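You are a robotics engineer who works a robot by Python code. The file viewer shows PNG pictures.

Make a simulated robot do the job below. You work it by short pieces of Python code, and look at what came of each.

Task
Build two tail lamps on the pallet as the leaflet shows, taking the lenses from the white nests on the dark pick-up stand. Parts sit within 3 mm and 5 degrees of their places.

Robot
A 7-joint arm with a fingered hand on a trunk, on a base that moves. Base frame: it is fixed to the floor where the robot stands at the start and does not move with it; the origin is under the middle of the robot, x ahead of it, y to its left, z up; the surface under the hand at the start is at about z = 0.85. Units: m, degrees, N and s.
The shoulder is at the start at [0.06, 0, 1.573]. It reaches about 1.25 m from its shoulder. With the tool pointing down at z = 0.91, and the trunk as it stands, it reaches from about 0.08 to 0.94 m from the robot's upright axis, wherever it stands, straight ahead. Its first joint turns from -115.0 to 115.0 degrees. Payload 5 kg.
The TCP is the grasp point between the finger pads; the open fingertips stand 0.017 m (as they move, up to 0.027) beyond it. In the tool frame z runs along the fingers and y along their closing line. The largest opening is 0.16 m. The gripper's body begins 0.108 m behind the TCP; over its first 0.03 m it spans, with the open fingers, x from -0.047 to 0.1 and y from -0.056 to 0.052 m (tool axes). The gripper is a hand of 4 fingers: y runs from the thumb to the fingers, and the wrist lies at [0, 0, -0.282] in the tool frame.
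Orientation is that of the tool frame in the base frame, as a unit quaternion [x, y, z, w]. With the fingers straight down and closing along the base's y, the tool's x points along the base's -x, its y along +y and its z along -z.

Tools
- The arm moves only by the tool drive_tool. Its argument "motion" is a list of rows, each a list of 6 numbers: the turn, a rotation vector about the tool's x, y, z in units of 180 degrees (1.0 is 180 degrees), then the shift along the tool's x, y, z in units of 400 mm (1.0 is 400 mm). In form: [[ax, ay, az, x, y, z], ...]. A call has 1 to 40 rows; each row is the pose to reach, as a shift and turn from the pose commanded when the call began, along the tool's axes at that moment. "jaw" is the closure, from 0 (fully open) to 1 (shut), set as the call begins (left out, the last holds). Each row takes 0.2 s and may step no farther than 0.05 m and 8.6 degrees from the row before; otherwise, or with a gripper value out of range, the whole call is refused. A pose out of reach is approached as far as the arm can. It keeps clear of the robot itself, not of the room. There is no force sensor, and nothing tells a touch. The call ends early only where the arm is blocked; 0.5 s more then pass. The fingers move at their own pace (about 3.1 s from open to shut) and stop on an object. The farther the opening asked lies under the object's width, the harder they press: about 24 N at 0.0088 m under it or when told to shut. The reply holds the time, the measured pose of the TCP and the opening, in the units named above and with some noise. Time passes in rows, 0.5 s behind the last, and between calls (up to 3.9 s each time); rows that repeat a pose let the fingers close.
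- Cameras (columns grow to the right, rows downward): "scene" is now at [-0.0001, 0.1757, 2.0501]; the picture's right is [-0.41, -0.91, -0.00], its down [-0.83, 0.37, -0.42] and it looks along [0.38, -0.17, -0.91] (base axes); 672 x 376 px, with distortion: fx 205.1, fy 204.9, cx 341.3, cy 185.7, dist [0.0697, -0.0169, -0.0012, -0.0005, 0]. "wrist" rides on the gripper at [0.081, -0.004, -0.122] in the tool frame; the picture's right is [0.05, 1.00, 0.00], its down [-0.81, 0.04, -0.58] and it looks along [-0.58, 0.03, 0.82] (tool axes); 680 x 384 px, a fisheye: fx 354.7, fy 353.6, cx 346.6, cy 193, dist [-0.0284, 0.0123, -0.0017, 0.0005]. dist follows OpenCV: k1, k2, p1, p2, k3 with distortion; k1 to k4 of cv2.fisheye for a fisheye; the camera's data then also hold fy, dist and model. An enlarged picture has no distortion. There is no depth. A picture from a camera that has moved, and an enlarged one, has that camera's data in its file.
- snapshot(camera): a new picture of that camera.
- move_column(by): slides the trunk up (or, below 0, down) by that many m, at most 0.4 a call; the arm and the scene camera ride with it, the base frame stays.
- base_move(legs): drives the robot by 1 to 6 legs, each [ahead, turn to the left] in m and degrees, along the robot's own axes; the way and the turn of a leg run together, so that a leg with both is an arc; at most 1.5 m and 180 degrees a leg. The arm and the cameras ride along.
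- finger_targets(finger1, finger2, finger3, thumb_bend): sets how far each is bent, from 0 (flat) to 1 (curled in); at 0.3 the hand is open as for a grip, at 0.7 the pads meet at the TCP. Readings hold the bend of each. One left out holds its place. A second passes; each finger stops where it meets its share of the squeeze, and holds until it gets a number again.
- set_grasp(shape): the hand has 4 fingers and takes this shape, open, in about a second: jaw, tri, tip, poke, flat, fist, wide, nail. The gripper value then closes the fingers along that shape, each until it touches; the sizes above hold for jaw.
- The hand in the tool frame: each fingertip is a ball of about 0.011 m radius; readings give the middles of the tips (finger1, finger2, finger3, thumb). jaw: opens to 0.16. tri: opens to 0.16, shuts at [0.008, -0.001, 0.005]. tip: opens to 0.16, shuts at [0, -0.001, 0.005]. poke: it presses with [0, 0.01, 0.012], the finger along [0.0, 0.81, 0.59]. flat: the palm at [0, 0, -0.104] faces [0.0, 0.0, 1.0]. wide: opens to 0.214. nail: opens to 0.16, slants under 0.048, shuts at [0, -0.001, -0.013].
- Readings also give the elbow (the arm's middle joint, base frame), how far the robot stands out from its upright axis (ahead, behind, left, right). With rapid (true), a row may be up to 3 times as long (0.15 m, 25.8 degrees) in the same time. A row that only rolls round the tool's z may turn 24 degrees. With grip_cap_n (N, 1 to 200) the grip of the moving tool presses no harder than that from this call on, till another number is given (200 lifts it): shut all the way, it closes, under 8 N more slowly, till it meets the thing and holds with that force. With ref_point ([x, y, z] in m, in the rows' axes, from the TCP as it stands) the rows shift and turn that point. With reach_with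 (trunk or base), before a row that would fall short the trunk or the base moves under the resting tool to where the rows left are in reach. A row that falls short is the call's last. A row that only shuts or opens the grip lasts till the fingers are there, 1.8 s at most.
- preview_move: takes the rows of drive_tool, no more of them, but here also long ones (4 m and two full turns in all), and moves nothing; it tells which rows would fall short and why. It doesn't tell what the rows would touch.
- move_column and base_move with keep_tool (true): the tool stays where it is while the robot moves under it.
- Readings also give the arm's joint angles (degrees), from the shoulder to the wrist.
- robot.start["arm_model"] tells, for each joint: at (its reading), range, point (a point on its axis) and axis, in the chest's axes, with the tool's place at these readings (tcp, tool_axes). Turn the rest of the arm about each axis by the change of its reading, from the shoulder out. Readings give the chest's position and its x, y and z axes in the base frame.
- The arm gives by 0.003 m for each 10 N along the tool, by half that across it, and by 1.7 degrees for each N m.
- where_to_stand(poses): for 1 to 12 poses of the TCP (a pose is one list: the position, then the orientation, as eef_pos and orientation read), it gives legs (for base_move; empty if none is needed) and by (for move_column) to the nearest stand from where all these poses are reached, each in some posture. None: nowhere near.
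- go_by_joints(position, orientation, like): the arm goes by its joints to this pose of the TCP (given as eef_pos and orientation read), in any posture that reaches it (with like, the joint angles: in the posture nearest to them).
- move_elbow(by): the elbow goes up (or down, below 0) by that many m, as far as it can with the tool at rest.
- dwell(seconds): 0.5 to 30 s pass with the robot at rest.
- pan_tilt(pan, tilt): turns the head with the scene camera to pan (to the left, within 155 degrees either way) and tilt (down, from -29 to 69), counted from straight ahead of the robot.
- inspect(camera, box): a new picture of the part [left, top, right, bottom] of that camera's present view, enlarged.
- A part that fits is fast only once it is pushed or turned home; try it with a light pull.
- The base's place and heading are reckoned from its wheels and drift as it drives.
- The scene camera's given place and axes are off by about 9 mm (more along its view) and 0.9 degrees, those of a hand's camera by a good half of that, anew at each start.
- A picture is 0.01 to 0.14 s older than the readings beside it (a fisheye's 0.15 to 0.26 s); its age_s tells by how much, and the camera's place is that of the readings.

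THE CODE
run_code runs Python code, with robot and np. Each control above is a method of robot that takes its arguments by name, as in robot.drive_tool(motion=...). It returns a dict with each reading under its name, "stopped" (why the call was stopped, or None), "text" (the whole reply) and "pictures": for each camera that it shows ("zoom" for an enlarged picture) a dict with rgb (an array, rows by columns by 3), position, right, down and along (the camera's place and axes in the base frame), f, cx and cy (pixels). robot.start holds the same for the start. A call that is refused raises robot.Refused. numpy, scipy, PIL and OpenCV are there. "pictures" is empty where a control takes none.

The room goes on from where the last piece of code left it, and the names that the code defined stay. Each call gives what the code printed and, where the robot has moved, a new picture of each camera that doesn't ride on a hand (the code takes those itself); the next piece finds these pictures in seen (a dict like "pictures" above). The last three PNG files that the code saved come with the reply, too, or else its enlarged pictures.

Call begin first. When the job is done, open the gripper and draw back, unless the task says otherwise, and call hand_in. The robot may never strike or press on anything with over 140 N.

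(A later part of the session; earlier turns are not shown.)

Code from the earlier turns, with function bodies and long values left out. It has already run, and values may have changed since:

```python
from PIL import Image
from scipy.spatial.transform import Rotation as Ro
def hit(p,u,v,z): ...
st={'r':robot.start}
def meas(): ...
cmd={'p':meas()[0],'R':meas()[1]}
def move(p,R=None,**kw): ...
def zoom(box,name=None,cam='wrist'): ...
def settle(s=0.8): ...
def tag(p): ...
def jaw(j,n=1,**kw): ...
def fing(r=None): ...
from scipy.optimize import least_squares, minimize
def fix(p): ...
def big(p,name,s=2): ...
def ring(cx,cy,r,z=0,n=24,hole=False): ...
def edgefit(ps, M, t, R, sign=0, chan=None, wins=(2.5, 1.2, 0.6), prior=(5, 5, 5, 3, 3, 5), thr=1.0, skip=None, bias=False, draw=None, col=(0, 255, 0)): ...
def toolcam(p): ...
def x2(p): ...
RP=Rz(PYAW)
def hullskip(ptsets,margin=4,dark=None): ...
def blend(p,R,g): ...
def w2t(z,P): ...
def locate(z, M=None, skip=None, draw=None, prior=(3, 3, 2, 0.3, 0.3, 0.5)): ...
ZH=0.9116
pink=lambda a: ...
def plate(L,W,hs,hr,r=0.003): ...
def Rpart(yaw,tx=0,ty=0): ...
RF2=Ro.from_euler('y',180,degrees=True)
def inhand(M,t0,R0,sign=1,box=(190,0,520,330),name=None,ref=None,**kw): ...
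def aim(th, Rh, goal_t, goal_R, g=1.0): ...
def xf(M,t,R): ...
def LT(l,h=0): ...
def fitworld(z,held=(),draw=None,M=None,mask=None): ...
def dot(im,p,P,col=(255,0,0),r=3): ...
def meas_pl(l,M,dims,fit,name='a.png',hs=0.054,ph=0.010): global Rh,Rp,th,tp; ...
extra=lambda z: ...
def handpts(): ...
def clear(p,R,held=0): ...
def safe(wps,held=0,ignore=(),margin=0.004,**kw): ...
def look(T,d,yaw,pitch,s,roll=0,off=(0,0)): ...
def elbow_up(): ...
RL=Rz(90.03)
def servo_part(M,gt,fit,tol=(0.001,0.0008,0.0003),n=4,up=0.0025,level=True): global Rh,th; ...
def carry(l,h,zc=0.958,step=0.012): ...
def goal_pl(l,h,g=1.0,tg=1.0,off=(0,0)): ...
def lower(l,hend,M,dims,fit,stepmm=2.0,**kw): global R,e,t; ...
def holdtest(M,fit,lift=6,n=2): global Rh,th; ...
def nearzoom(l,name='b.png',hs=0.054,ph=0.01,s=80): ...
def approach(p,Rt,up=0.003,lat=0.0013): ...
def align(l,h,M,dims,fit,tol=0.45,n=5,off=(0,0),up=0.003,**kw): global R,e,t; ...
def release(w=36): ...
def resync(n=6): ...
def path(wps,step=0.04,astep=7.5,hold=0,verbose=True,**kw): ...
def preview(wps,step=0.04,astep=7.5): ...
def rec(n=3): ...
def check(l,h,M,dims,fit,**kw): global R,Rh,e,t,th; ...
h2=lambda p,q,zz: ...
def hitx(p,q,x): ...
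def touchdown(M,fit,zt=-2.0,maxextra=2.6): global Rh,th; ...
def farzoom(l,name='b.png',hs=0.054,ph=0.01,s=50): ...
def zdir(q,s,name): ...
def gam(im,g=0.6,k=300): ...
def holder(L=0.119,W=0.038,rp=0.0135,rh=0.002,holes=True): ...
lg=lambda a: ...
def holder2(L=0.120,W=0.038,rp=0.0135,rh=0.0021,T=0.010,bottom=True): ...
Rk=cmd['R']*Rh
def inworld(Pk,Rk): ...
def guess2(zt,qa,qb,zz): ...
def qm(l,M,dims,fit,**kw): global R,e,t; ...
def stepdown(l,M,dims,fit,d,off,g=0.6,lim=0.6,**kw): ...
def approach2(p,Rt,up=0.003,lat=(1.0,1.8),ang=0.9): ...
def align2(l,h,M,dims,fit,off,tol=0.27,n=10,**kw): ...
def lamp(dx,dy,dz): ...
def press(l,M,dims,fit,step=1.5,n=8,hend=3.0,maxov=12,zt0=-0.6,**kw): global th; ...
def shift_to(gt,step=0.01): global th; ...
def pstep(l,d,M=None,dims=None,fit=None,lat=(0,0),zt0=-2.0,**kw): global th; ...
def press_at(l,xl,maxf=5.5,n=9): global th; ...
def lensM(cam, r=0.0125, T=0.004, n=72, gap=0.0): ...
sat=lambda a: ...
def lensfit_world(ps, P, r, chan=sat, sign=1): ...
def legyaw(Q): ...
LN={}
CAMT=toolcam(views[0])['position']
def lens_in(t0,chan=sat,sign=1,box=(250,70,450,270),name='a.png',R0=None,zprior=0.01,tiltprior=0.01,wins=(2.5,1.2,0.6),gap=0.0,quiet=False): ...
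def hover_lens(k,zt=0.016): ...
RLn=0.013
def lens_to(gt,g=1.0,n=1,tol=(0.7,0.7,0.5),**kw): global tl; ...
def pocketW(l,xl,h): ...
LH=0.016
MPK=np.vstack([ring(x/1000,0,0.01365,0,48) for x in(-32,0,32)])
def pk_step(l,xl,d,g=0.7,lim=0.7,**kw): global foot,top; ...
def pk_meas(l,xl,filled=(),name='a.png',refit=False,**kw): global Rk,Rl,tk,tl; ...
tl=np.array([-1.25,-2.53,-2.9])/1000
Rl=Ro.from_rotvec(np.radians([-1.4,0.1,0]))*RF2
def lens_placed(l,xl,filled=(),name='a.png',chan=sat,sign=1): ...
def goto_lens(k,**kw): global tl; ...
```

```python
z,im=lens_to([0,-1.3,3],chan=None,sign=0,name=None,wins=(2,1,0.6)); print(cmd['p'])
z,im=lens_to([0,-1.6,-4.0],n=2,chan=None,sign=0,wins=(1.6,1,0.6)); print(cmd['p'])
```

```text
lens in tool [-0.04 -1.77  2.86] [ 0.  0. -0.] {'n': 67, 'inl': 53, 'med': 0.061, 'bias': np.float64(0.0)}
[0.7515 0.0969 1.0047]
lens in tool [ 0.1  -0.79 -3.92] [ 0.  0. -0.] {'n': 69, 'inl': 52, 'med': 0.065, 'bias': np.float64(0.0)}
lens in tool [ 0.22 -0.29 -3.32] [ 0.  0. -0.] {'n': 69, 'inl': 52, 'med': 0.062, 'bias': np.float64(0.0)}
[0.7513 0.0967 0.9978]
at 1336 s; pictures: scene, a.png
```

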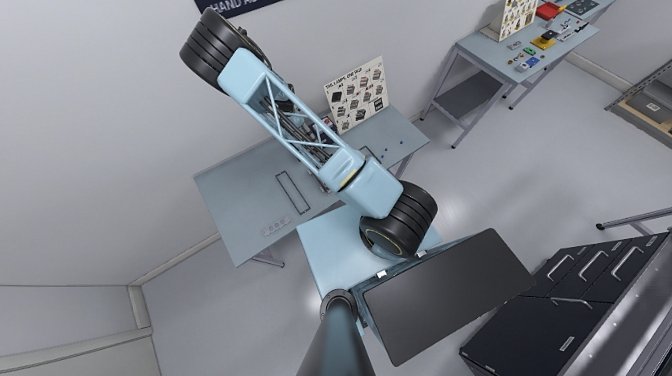

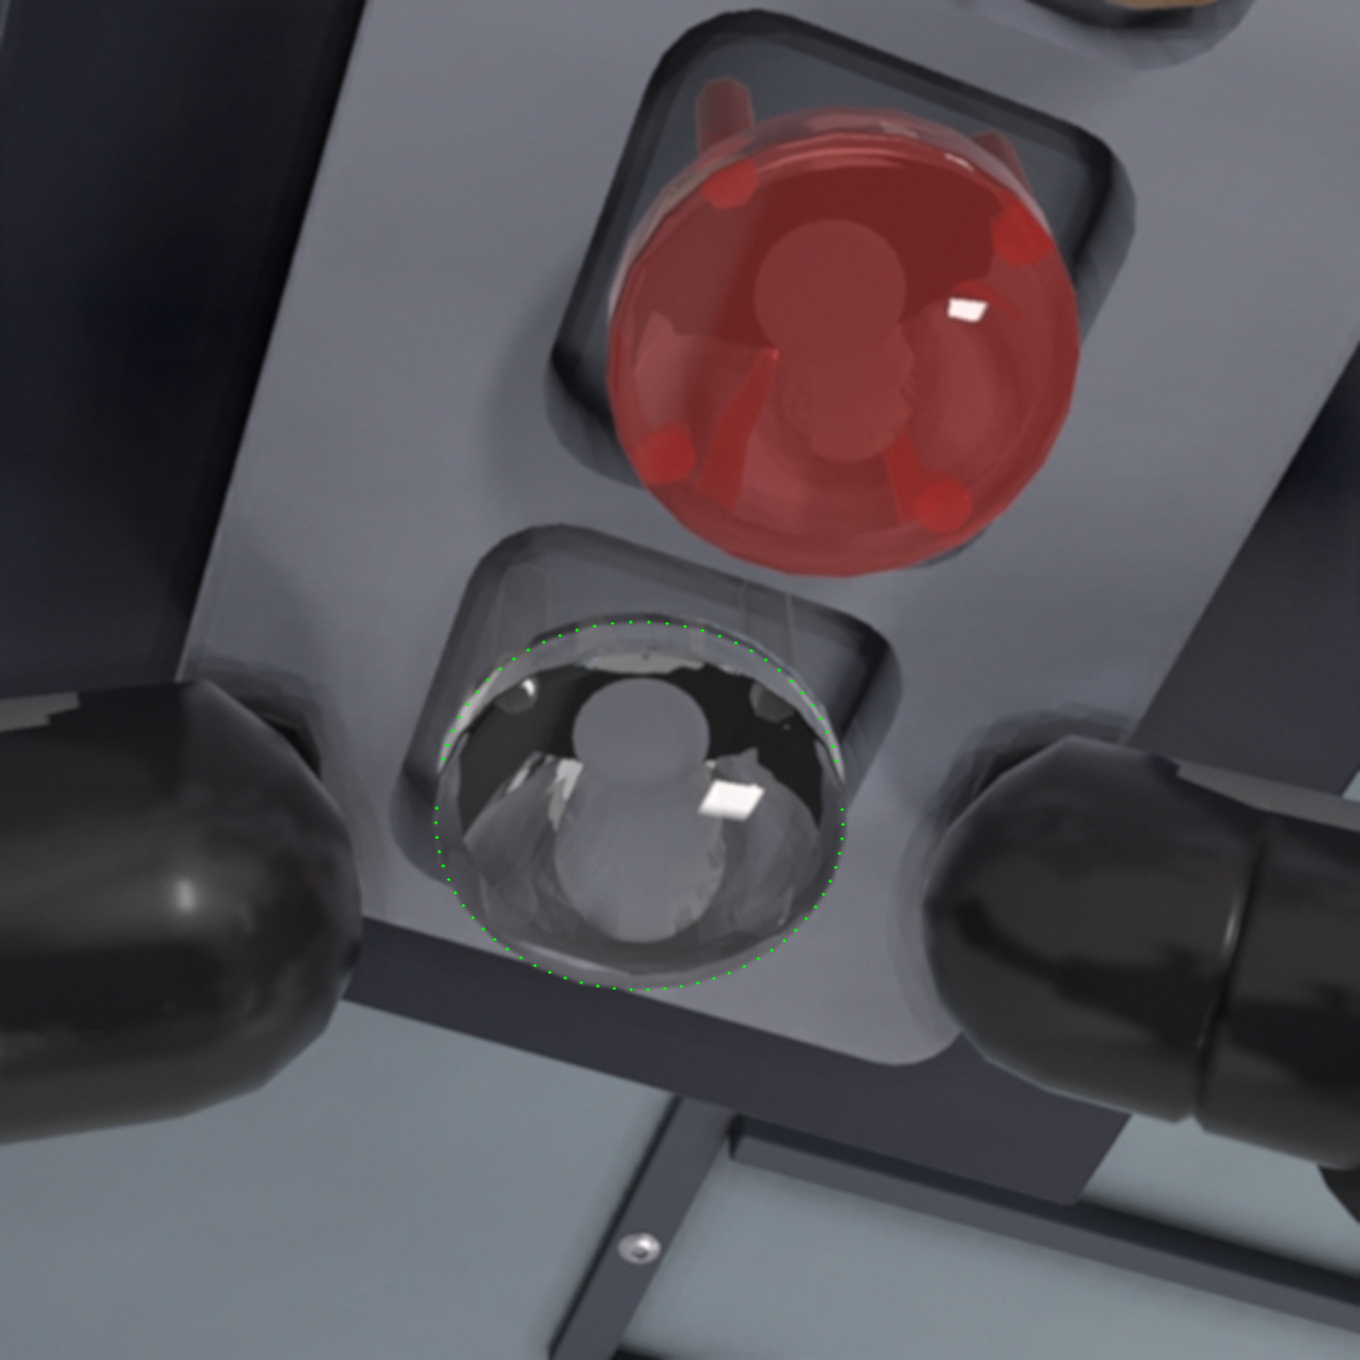

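```python
d=np.array([0.1,1.3,0.5])/1000
move(cmd['p']+cmd['R'].apply(d),verbose=False); settle(0.6)
tl,Rl,z,im=lens_in(tl-d,chan=None,sign=0,zprior=2,wins=(1.6,1,0.6),name=None); print(cmd['p'],meas()[0])
if abs(tl[1]*1000+1.7)<1.0 and -4.9<tl[2]*1000<-3.0:
    jaw(1,3,grip_cap_n=1.5); settle(2); fing()
    tl,Rl,z,im=lens_in(np.array([tl[0],-0.0022,tl[2]]),chan=None,sign=0,zprior=1,tiltprior=3,wins=(1.6,1,0.6),name=None)
    move(cmd['p']+[0,0,0.005],step=0.0015,verbose=False); settle(1.5); fing()
    tl,Rl,z,im=lens_in(tl,chan=None,sign=0,zprior=1,tiltprior=3,wins=(1.6,1,0.6))
```

```text
lens in tool [ 0.51 -1.67 -3.35] [ 0.  0. -0.] {'n': 69, 'inl': 53, 'med': 0.064, 'bias': np.float64(0.0)}
[0.7502 0.096  0.9973] [0.7501 0.0983 0.9955]
1340.6 nail w 0.0179 bend [0.07, 0.71, 0.07, 0.55] tips [[30.3, 117.8, -10.1], [-0.1, 17.7, -12.7], [-30.6, 117.8, -8.9], [-0.2, -23.9, -14.3]]
lens in tool [ 0.67 -1.88 -4.43] [ 2.9  8.9 -0. ] {'n': 42, 'inl': 31, 'med': 0.06, 'bias': np.float64(0.0)}
1343.2 nail w 0.0174 bend [0.07, 0.72, 0.07, 0.55] tips [[30.3, 117.8, -10.1], [-0.1, 17.7, -12.7], [-30.6, 117.8, -8.9], [-0.6, -22.9, -14.3]]
lens in tool [ 2.48 -1.98 -5.94] [0.2 6.7 0. ] {'n': 32, 'inl': 25, 'med': 0.062, 'bias': np.float64(0.0)}
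at 1343 s; pictures: scene, a.png
```

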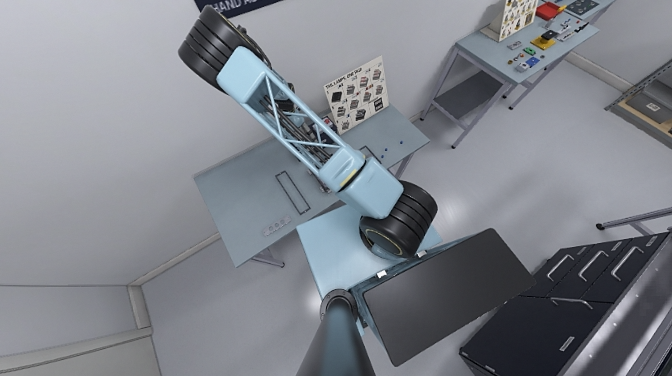

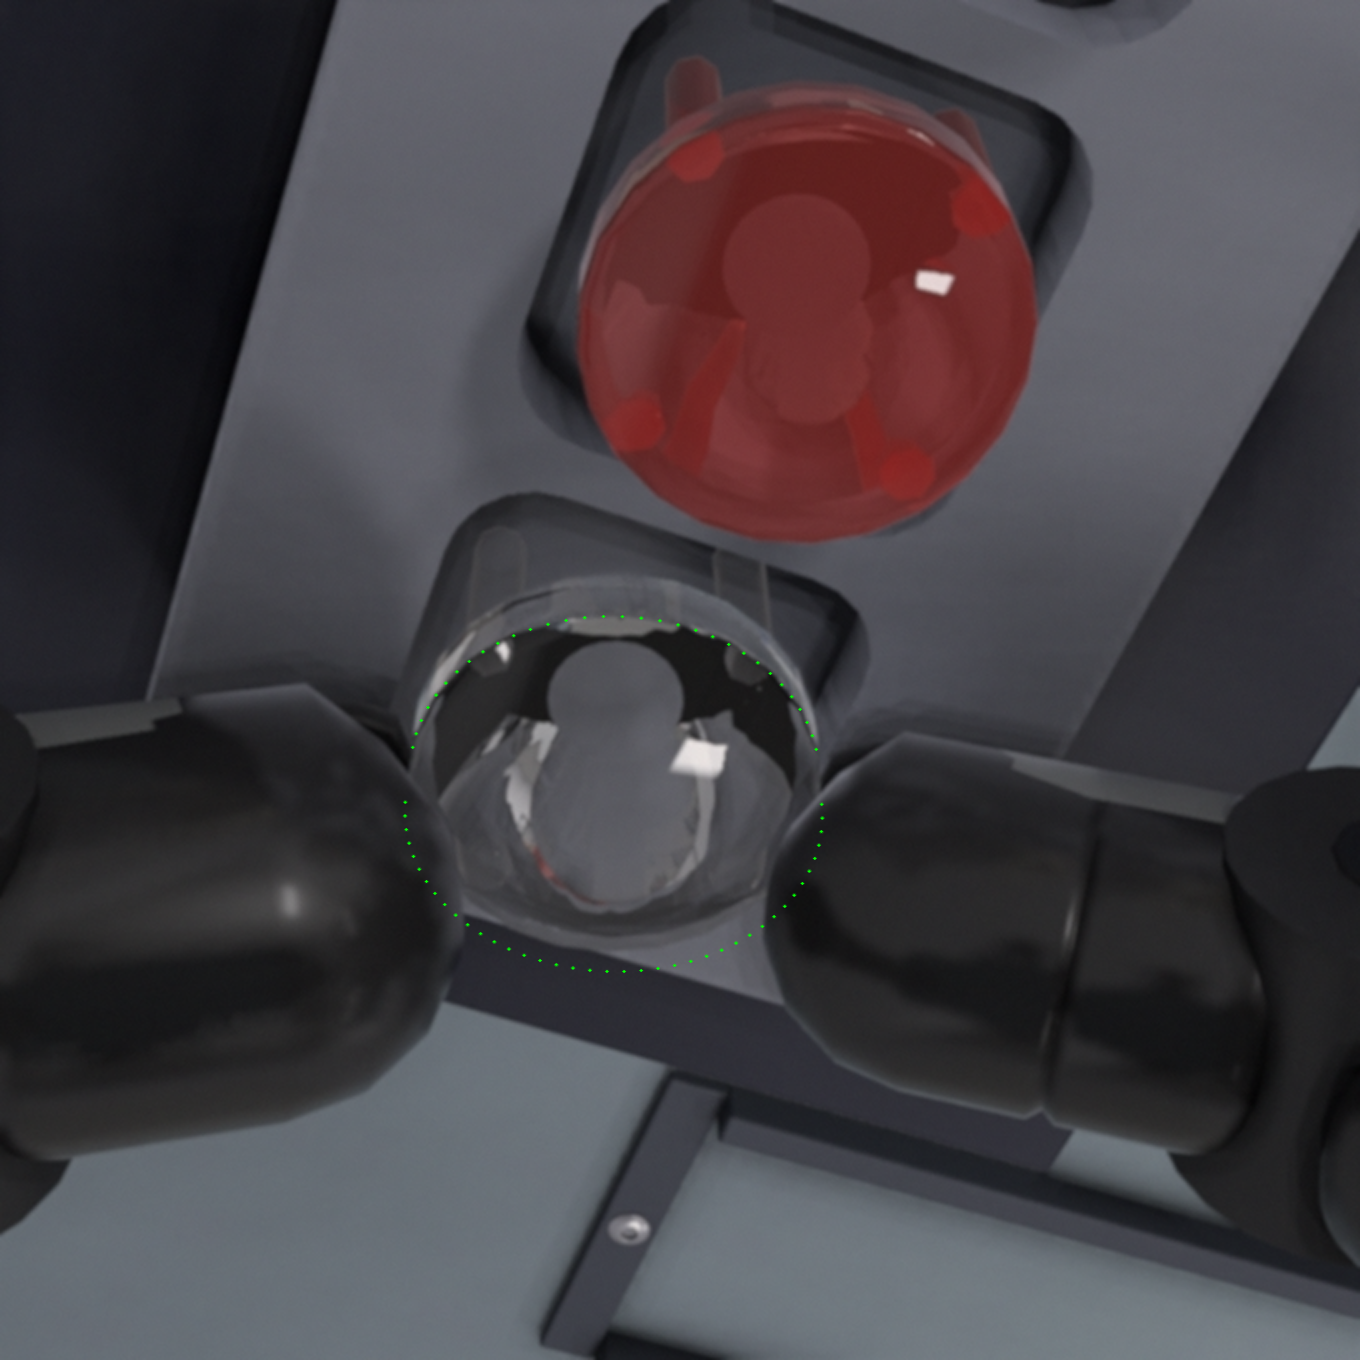

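```python
tl,Rl,z,im=lens_in(np.array([0.5,-1.8,1.5])/1000,chan=None,sign=0,zprior=2,wins=(1.6,1,0.6),name=None)
settle(1.0); fing(); print(cmd['p'],meas()[0])
tl,Rl,z,im=lens_in(tl,chan=None,sign=0,zprior=2,wins=(1.0,0.6))
# neighbour (red) as a check of the height
t0=cmd['R'].inv().apply(LN['redL']['P']-cmd['p']); lens_in(t0,zprior=4,name=None);
```

```text
lens in tool [ 0.72 -1.7   1.91] [0. 0. 0.] {'n': 47, 'inl': 36, 'med': 0.067, 'bias': np.float64(0.0)}
1344.2 nail w 0.0174 bend [0.07, 0.72, 0.07, 0.55] tips [[30.3, 117.8, -10.1], [-0.1, 17.7, -12.7], [-30.6, 117.8, -8.9], [-0.6, -22.9, -14.3]]
[0.7502 0.096  1.0023] [0.7495 0.0981 1.0006]
lens in tool [ 0.71 -1.69  1.93] [0. 0. 0.] {'n': 47, 'inl': 37, 'med': 0.061, 'bias': np.float64(0.0)}
lens in tool [30.79  8.27  3.16] [ 0.  0. -0.] {'n': 69, 'inl': 39, 'med': 0.152, 'bias': np.float64(0.0)}
at 1344 s; pictures: scene, a.png
```

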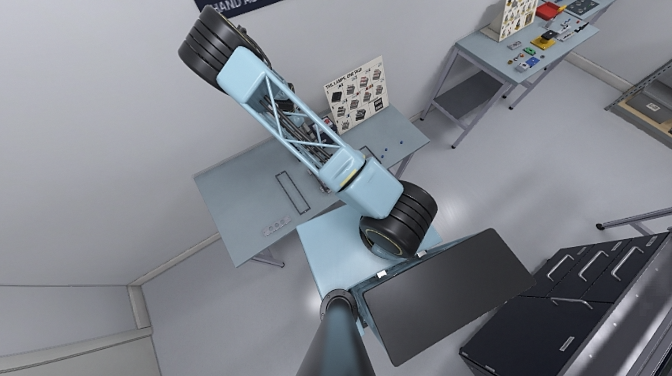

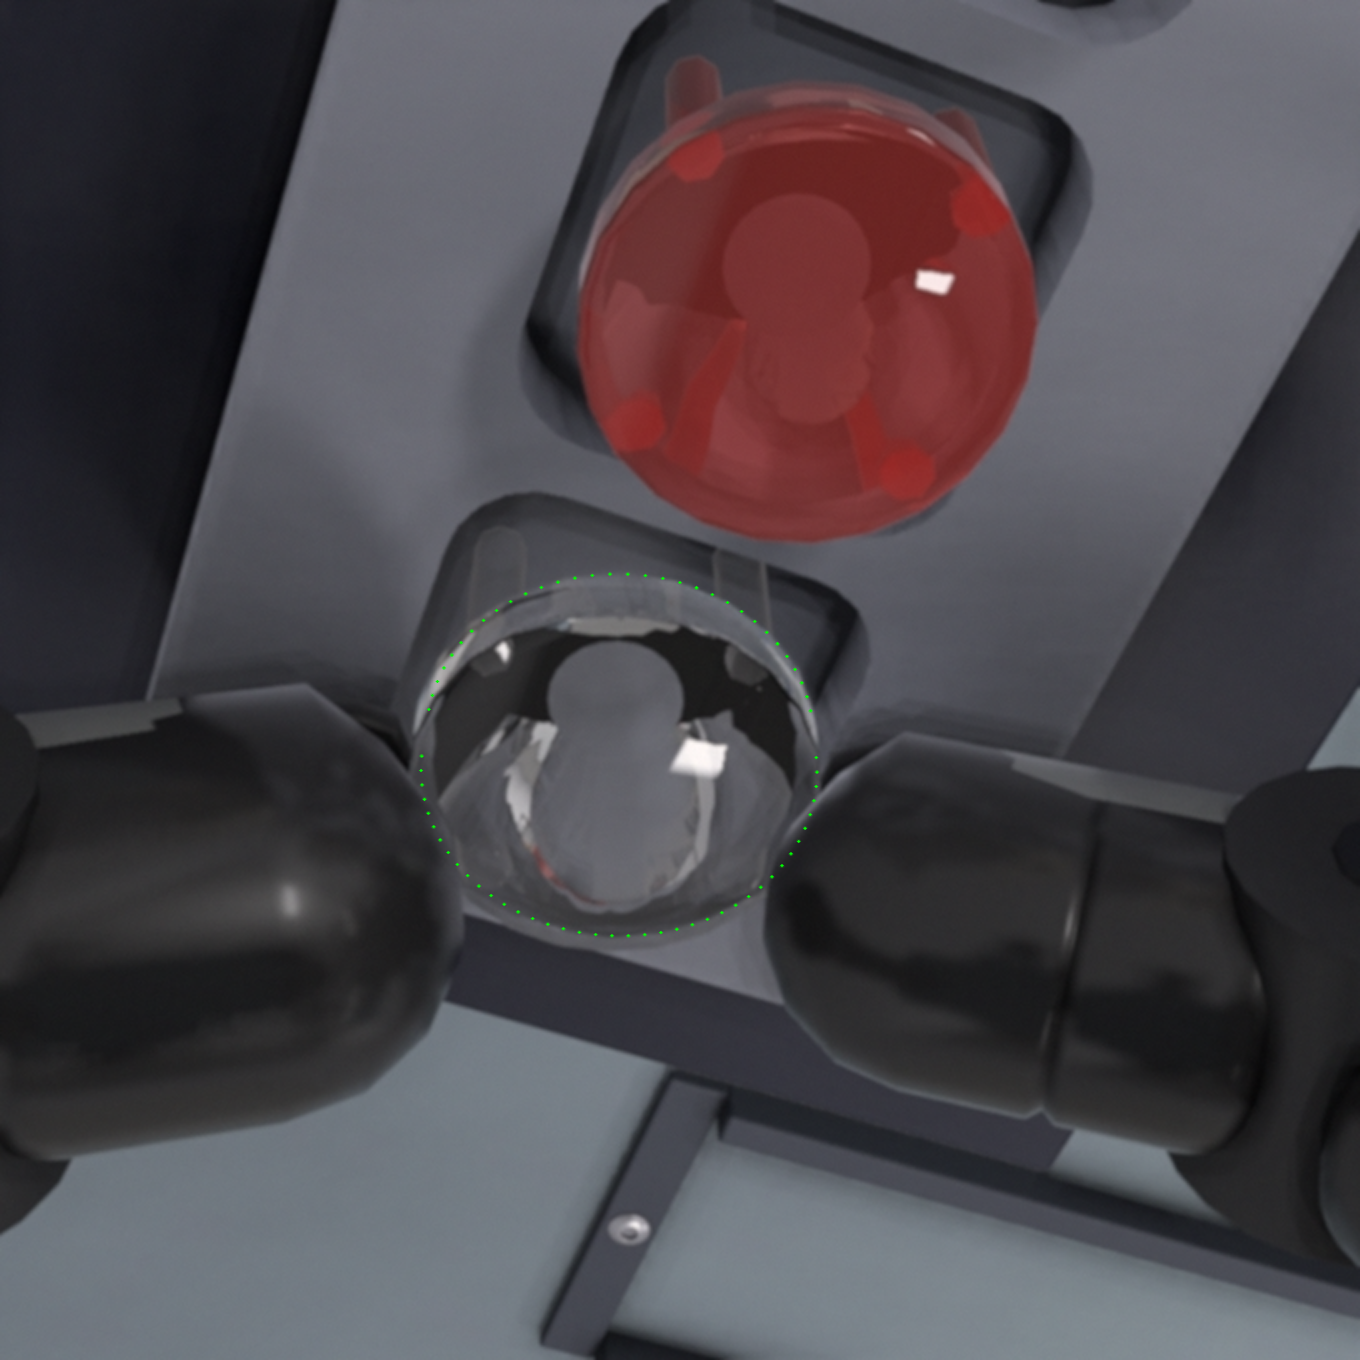

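```python
t0=np.array([33.0,8.3,-1.5])/1000
t,R,z,im=lens_in(t0,zprior=5,wins=(3,2,1.2,0.6),name=None)
t,R,z,im=lens_in(t,zprior=5,wins=(1.2,0.6),name=None)
zt=toolcam(z)
print('expected clear from red:',((t+cmd['R'].inv().apply(LN['clear']['P']-LN['redL']['P']))*1000).round(1))
tc=t+cmd['R'].inv().apply(LN['clear']['P']-LN['redL']['P'])
dot(im,zt,lensM(RF2.inv().apply(CAMT-tc),RLn)[:,:3]*[-1,1,-1]+tc,(255,255,0),1)
Image.fromarray(im).save('a.png')
big(dict(rgb=gam(zoom((300,140,400,240))['rgb'],0.8,400)),'b.png',2)
```

```text
lens in tool [30.83  8.25  3.07] [ 0.  0. -0.] {'n': 69, 'inl': 40, 'med': 0.149, 'bias': np.float64(0.0)}
lens in tool [30.8   8.27  3.13] [ 0.  0. -0.] {'n': 69, 'inl': 39, 'med': 0.149, 'bias': np.float64(0.0)}
expected clear from red: [ 0.2 -1.7  3.1]
at 1344 s; pictures: a.png, b.png
```

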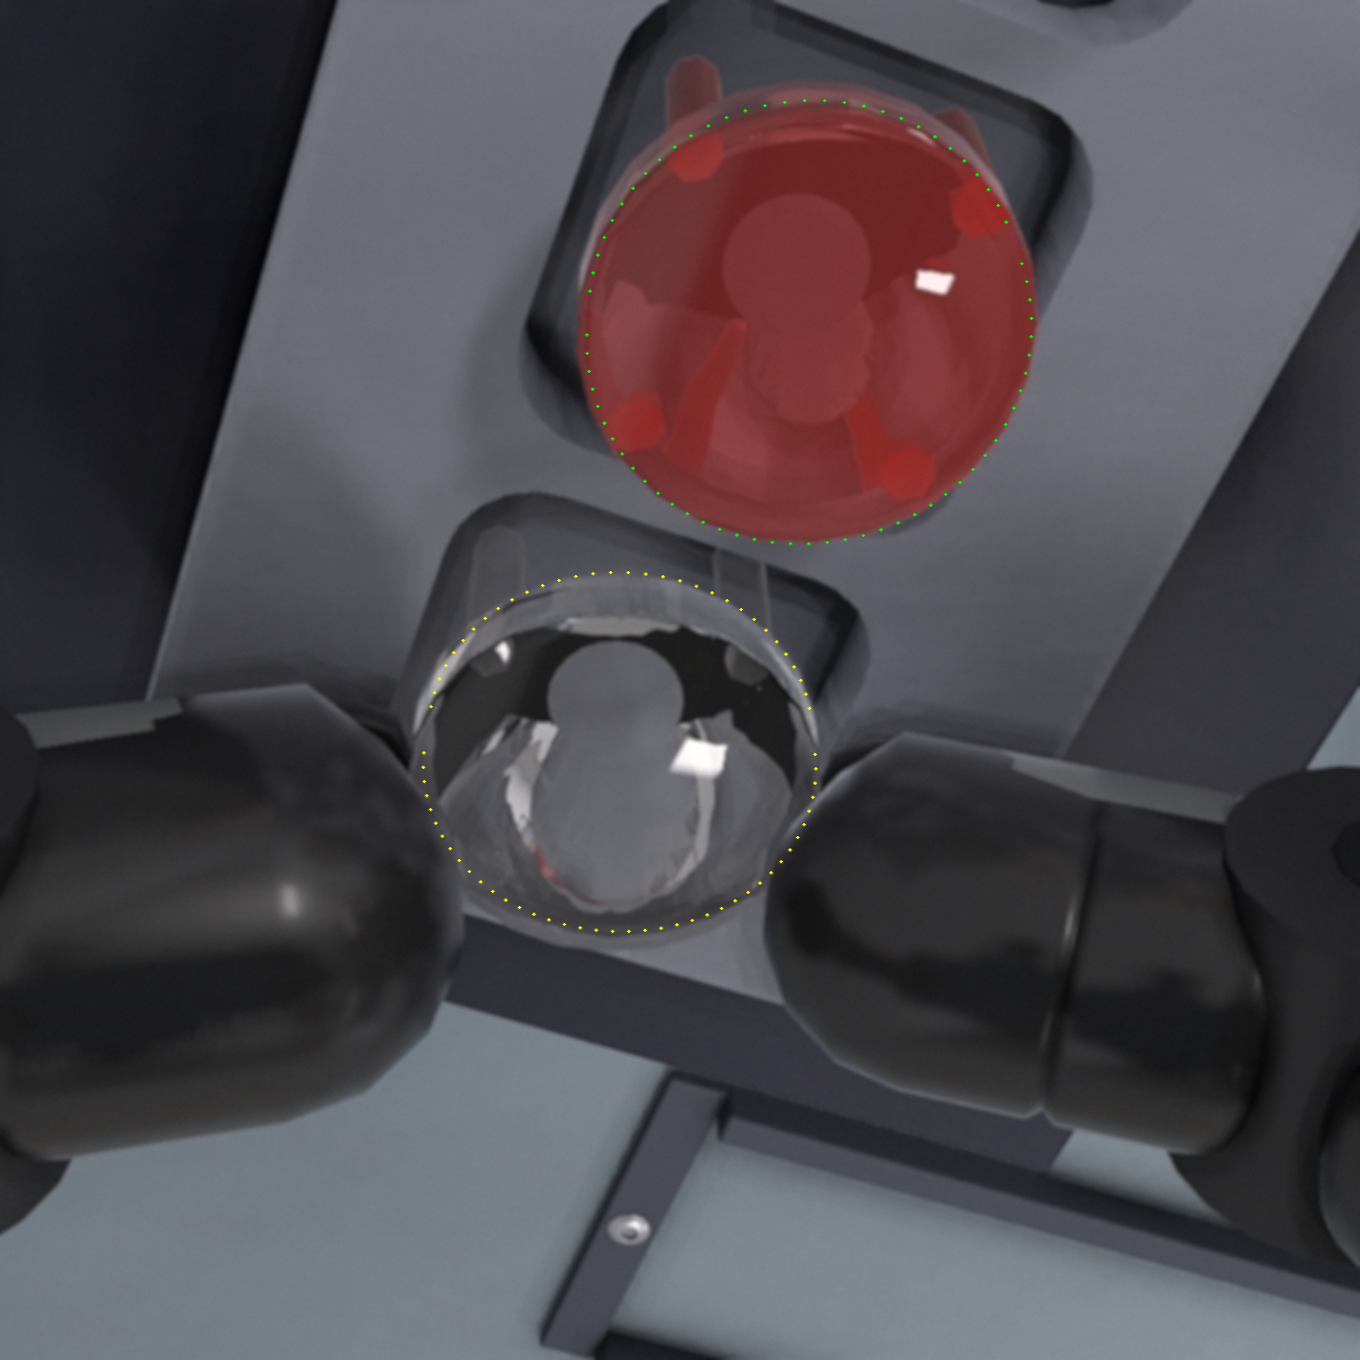

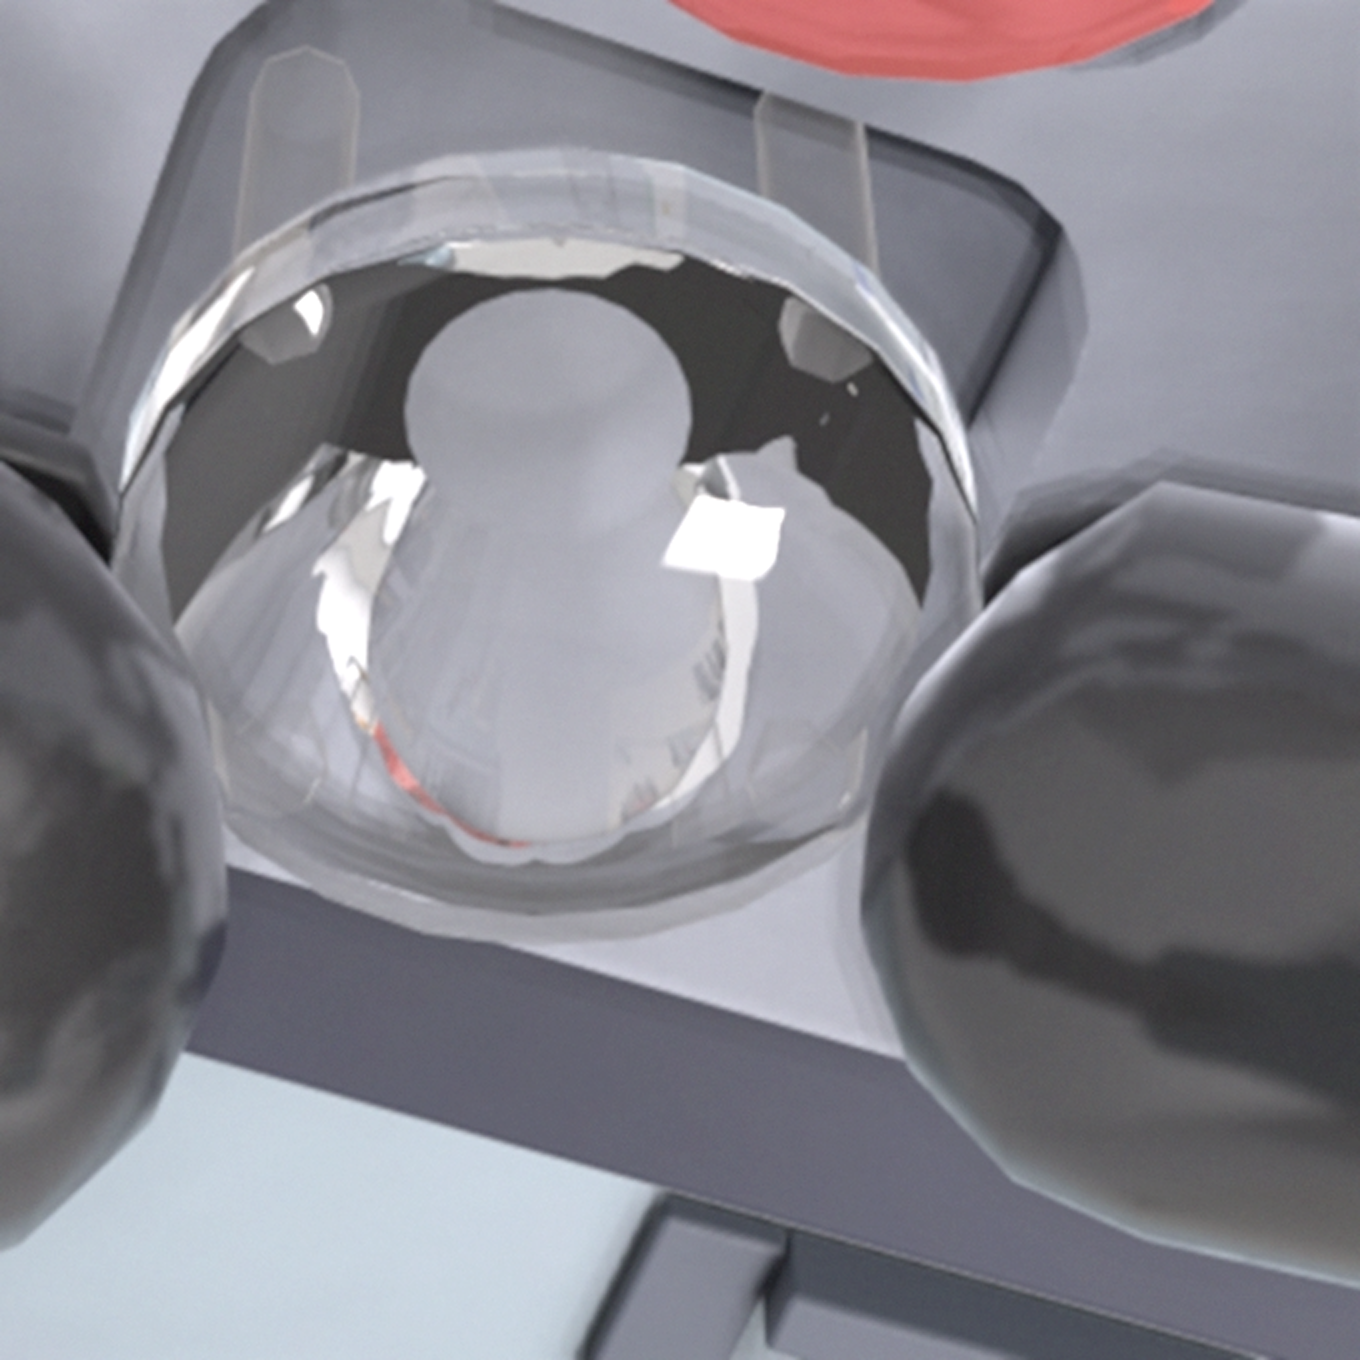

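```python
zq=toolcam(fix(tag(zoom((300,140,400,240)))))
def circfit(zt,top,bot,t0,r=0.013,T=0.004,s=2):
    def res(x):
        o=[]
        for pts,dz in((top,0),(bot,T)):
            for u,v in pts:
                P=hit(zt,(u+.5)/s-.5,(v+.5)/s-.5,x[2]+dz); o.append((np.hypot(*(P[:2]-x[:2]))-r)*1000)
        return np.array(o)
    o=least_squares(res,t0,x_scale=1e-3); print((o.x*1000).round(2),res(o.x).round(2)); return o.x
tc=circfit(zq,[(540,943),(330,895),(750,905),(860,820),(230,830),(112,570),(983,590)],[(560,149),(400,168),(690,167),(250,247),(870,278),(150,385),(945,380)],np.array([.002,-.002,-.001]))
tc=circfit(zq,[(540,943),(330,895),(750,905),(860,820),(230,830),(112,570),(983,590),(560,233),(700,255),(430,247),(200,368)],[],np.array([.002,-.002,-.001]))
```

```text
[ 3.22 -2.01 -2.89] [ 0.03  0.07  0.12 -0.33  0.09 -0.07  0.08 -0.02  0.02  0.1   0.01 -0.04 -0.13  0.05]
[ 1.77 -2.03 -1.15] [-0.08 -0.01  0.08 -0.3   0.05  0.1   0.33 -0.09  0.03 -0.18  0.05]
at 1344 s; pictures: 1962_zoom.png
```

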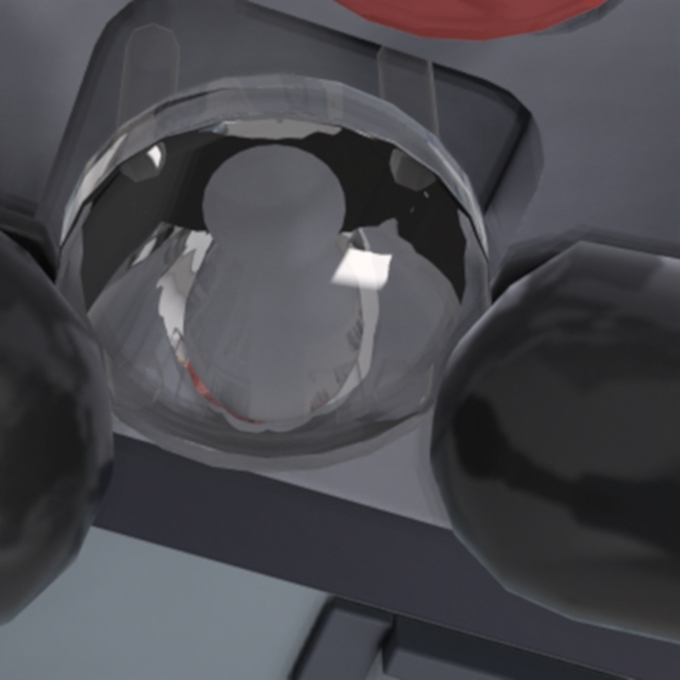

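```python
jaw(1-34/160,2,grip_cap_n=1.5); settle(0.6); fing()
d=np.array([2.0,0.0,2.6])/1000; p=cmd['p']+cmd['R'].apply(d)
move(p+[0,0,0.005],verbose=False); move(p,step=0.003,verbose=False); settle(0.7); print(cmd['p'],meas()[0])
zq=toolcam(fix(tag(zoom((300,140,400,240))))); im=x2(zq)
tc=np.array([-0.25,-2.0,-3.75])/1000
dot(im,zq,ring(tc[0],tc[1],0.013,tc[2],48)[:,:3],(255,255,0),2); Image.fromarray(im).save('a.png')
```

```text
1346.6 nail w 0.034 bend [0.01, 0.66, 0.02, 0.51] tips [[30.0, 123.8, -14.5], [0.5, 27.7, -11.9], [-30.4, 122.9, -12.4], [0.5, -29.7, -14.1]]
[0.7511 0.0943 0.9997] [0.7503 0.0969 0.9982]
at 1349 s; pictures: scene, a.png
```

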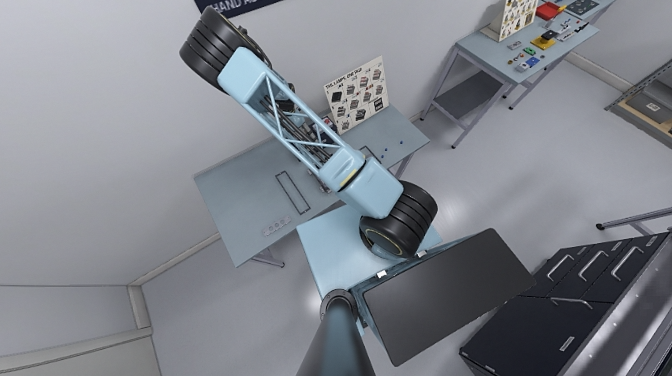

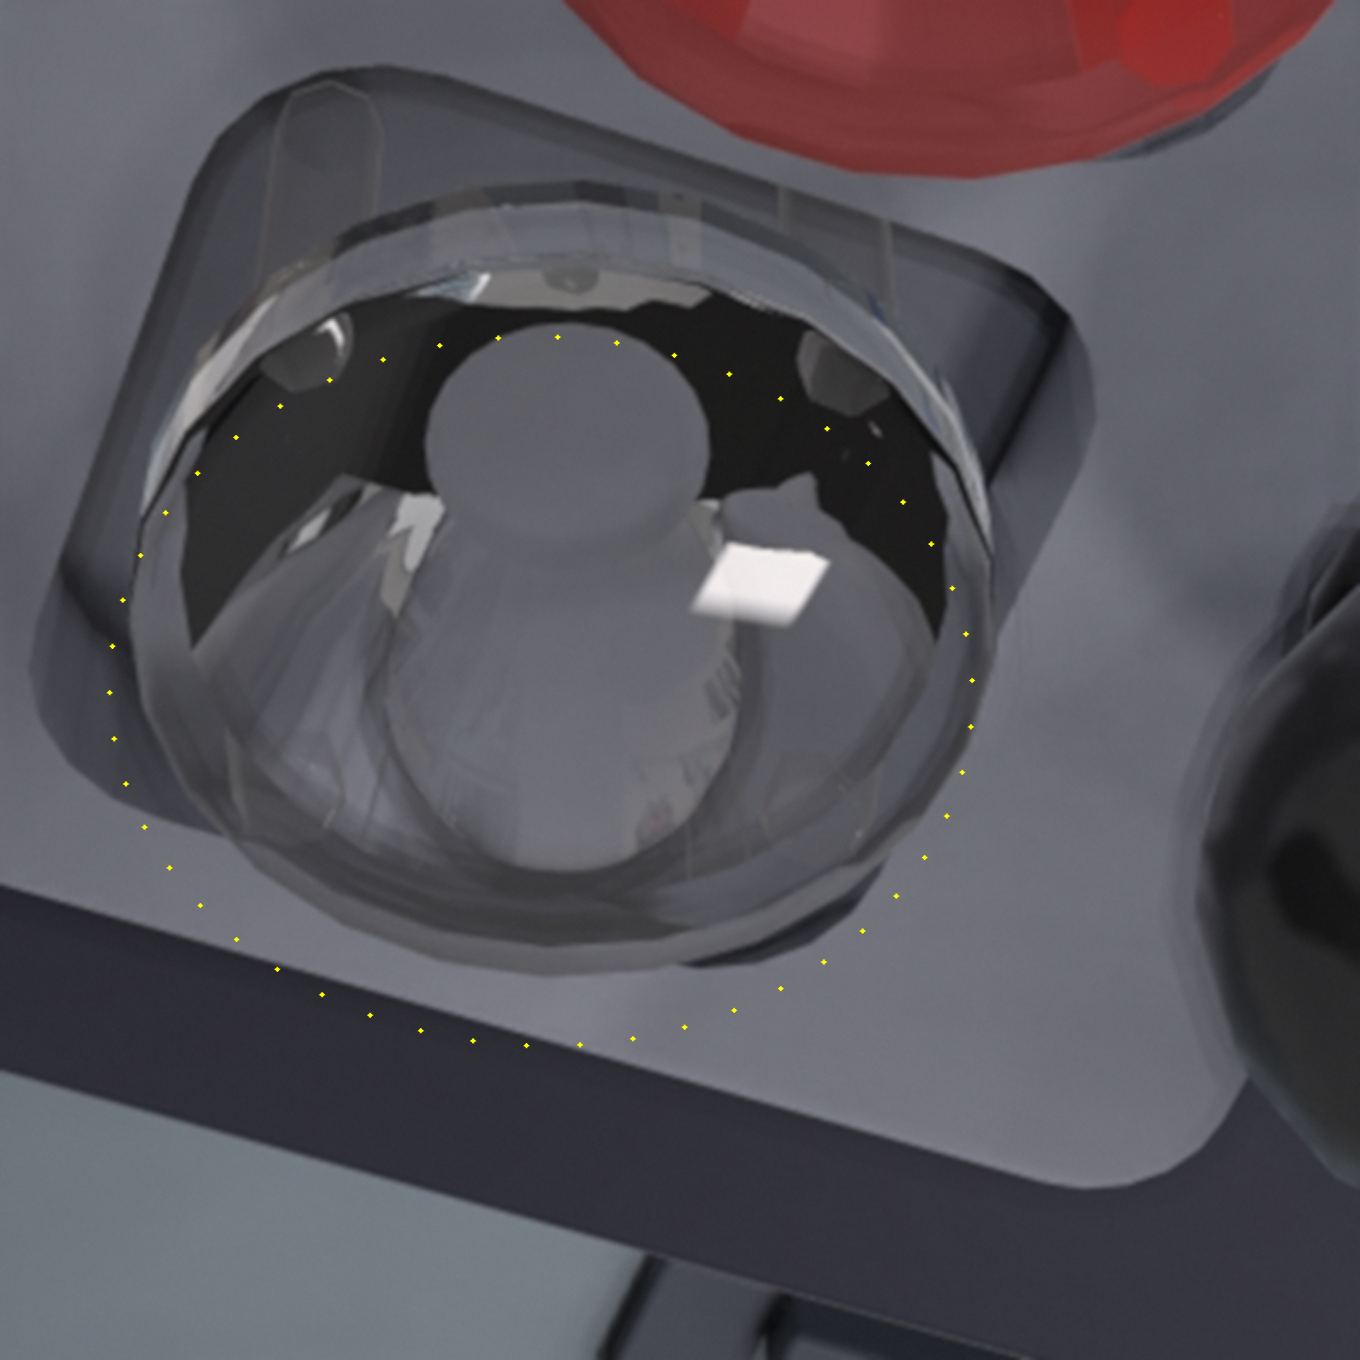

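```python
topP=[(560,975),(440,960),(330,915),(240,845),(150,715),(131,620),(994,620),(975,730),(880,860),(760,940),(680,963)]
tc=circfit(zq,topP+[(580,260),(700,278),(440,268),(330,302),(215,415),(820,330)],[],np.array([.002,-.002,-.003]))
tc2=circfit(zq,topP,[(580,180),(480,187),(700,198),(340,235),(830,262)],np.array([.002,-.002,-.003]))
```

```text
[ 1.67 -1.39 -2.52] [ 0.02  0.06 -0.02 -0.14  0.01  0.04 -0.05  0.01 -0.07  0.11  0.03 -0.08 -0.05  0.1   0.3  -0.25 -0.03]
[ 2.44 -1.4  -3.45] [ 0.06  0.09  0.   -0.14 -0.05 -0.06 -0.16 -0.05 -0.08  0.13  0.06  0.07  0.05  0.09 -0.01 -0.03]
at 1349 s; pictures: none, as the robot has not moved
```

```python
d=np.array([2.5,0.4,0.7])/1000; p=cmd['p']+cmd['R'].apply(d)
move(p,verbose=False); settle(0.7); print(cmd['p'],meas()[0])
def ovl(tc,name='a.png',box=(300,140,400,240)):
    global zq
    zq=toolcam(fix(tag(zoom(box)))); im=x2(zq); tc=np.array(tc)/1000
    dot(im,zq,ring(tc[0],tc[1],0.013,tc[2],48)[:,:3],(255,255,0),2); Image.fromarray(im).save(name)
ovl([-0.5,-1.8,-3.7])
```

```text
[0.7519 0.0919 0.999 ] [0.7524 0.0934 0.9986]
at 1350 s; pictures: scene, a.png
```

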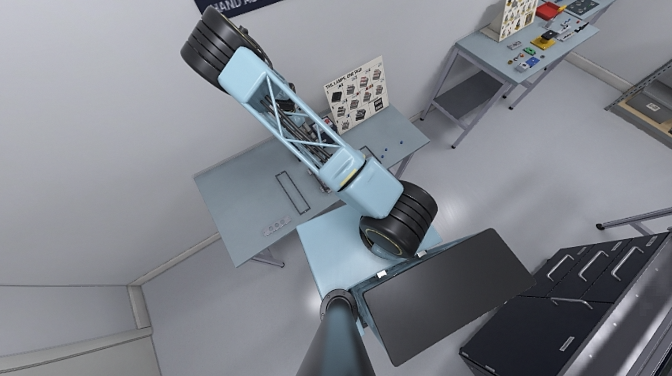

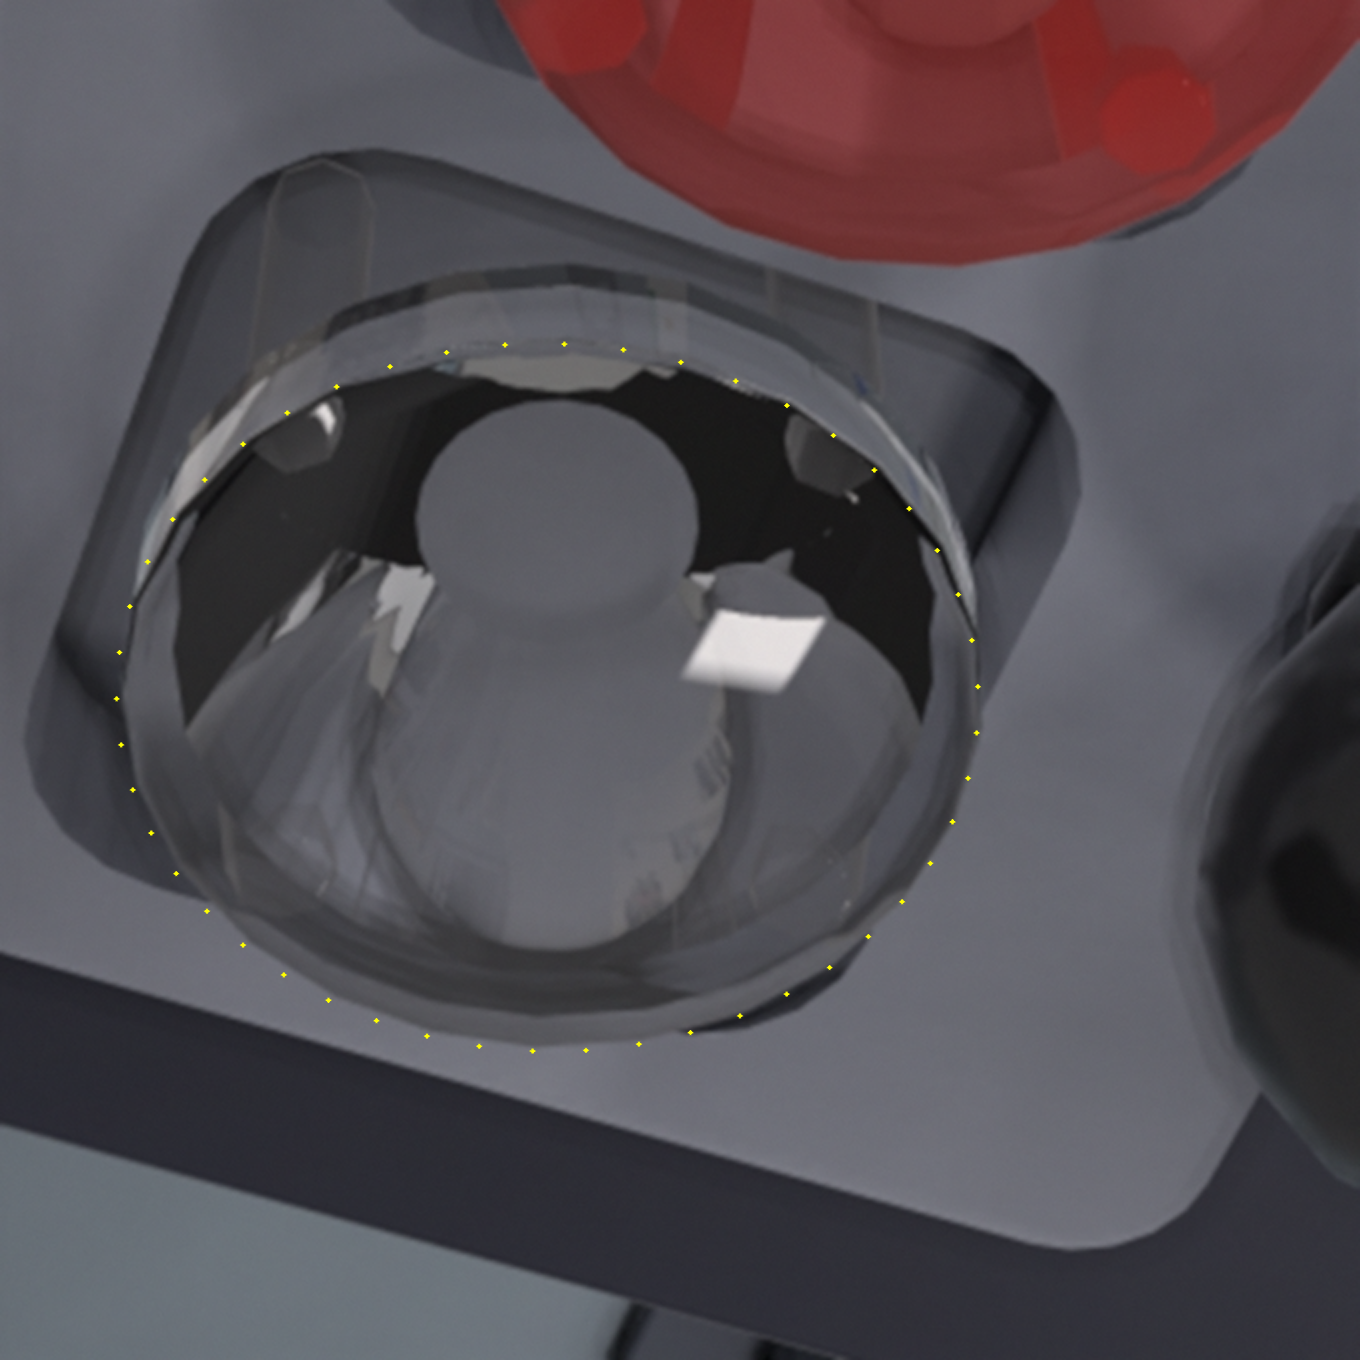

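```python
jaw(1,3,grip_cap_n=1.5); settle(2); fing()
ovl([-0.9,-2.2,-3.0],'b.png')
move(cmd['p']+[0,0,0.005],step=0.0015,verbose=False); settle(1.5); fing()
ovl([-0.9,-2.2,-3.0])
```

```text
1353.7 nail w 0.0168 bend [0.07, 0.72, 0.07, 0.55] tips [[30.1, 117.5, -8.7], [0.4, 17.1, -12.3], [-30.0, 118.2, -9.2], [0.0, -24.1, -13.7]]
1356.4 nail w 0.0166 bend [0.07, 0.72, 0.07, 0.55] tips [[30.1, 117.5, -8.7], [0.1, 16.8, -11.1], [-30.0, 118.2, -9.2], [0.0, -24.1, -13.7]]
at 1356 s; pictures: scene, b.png, a.png
```

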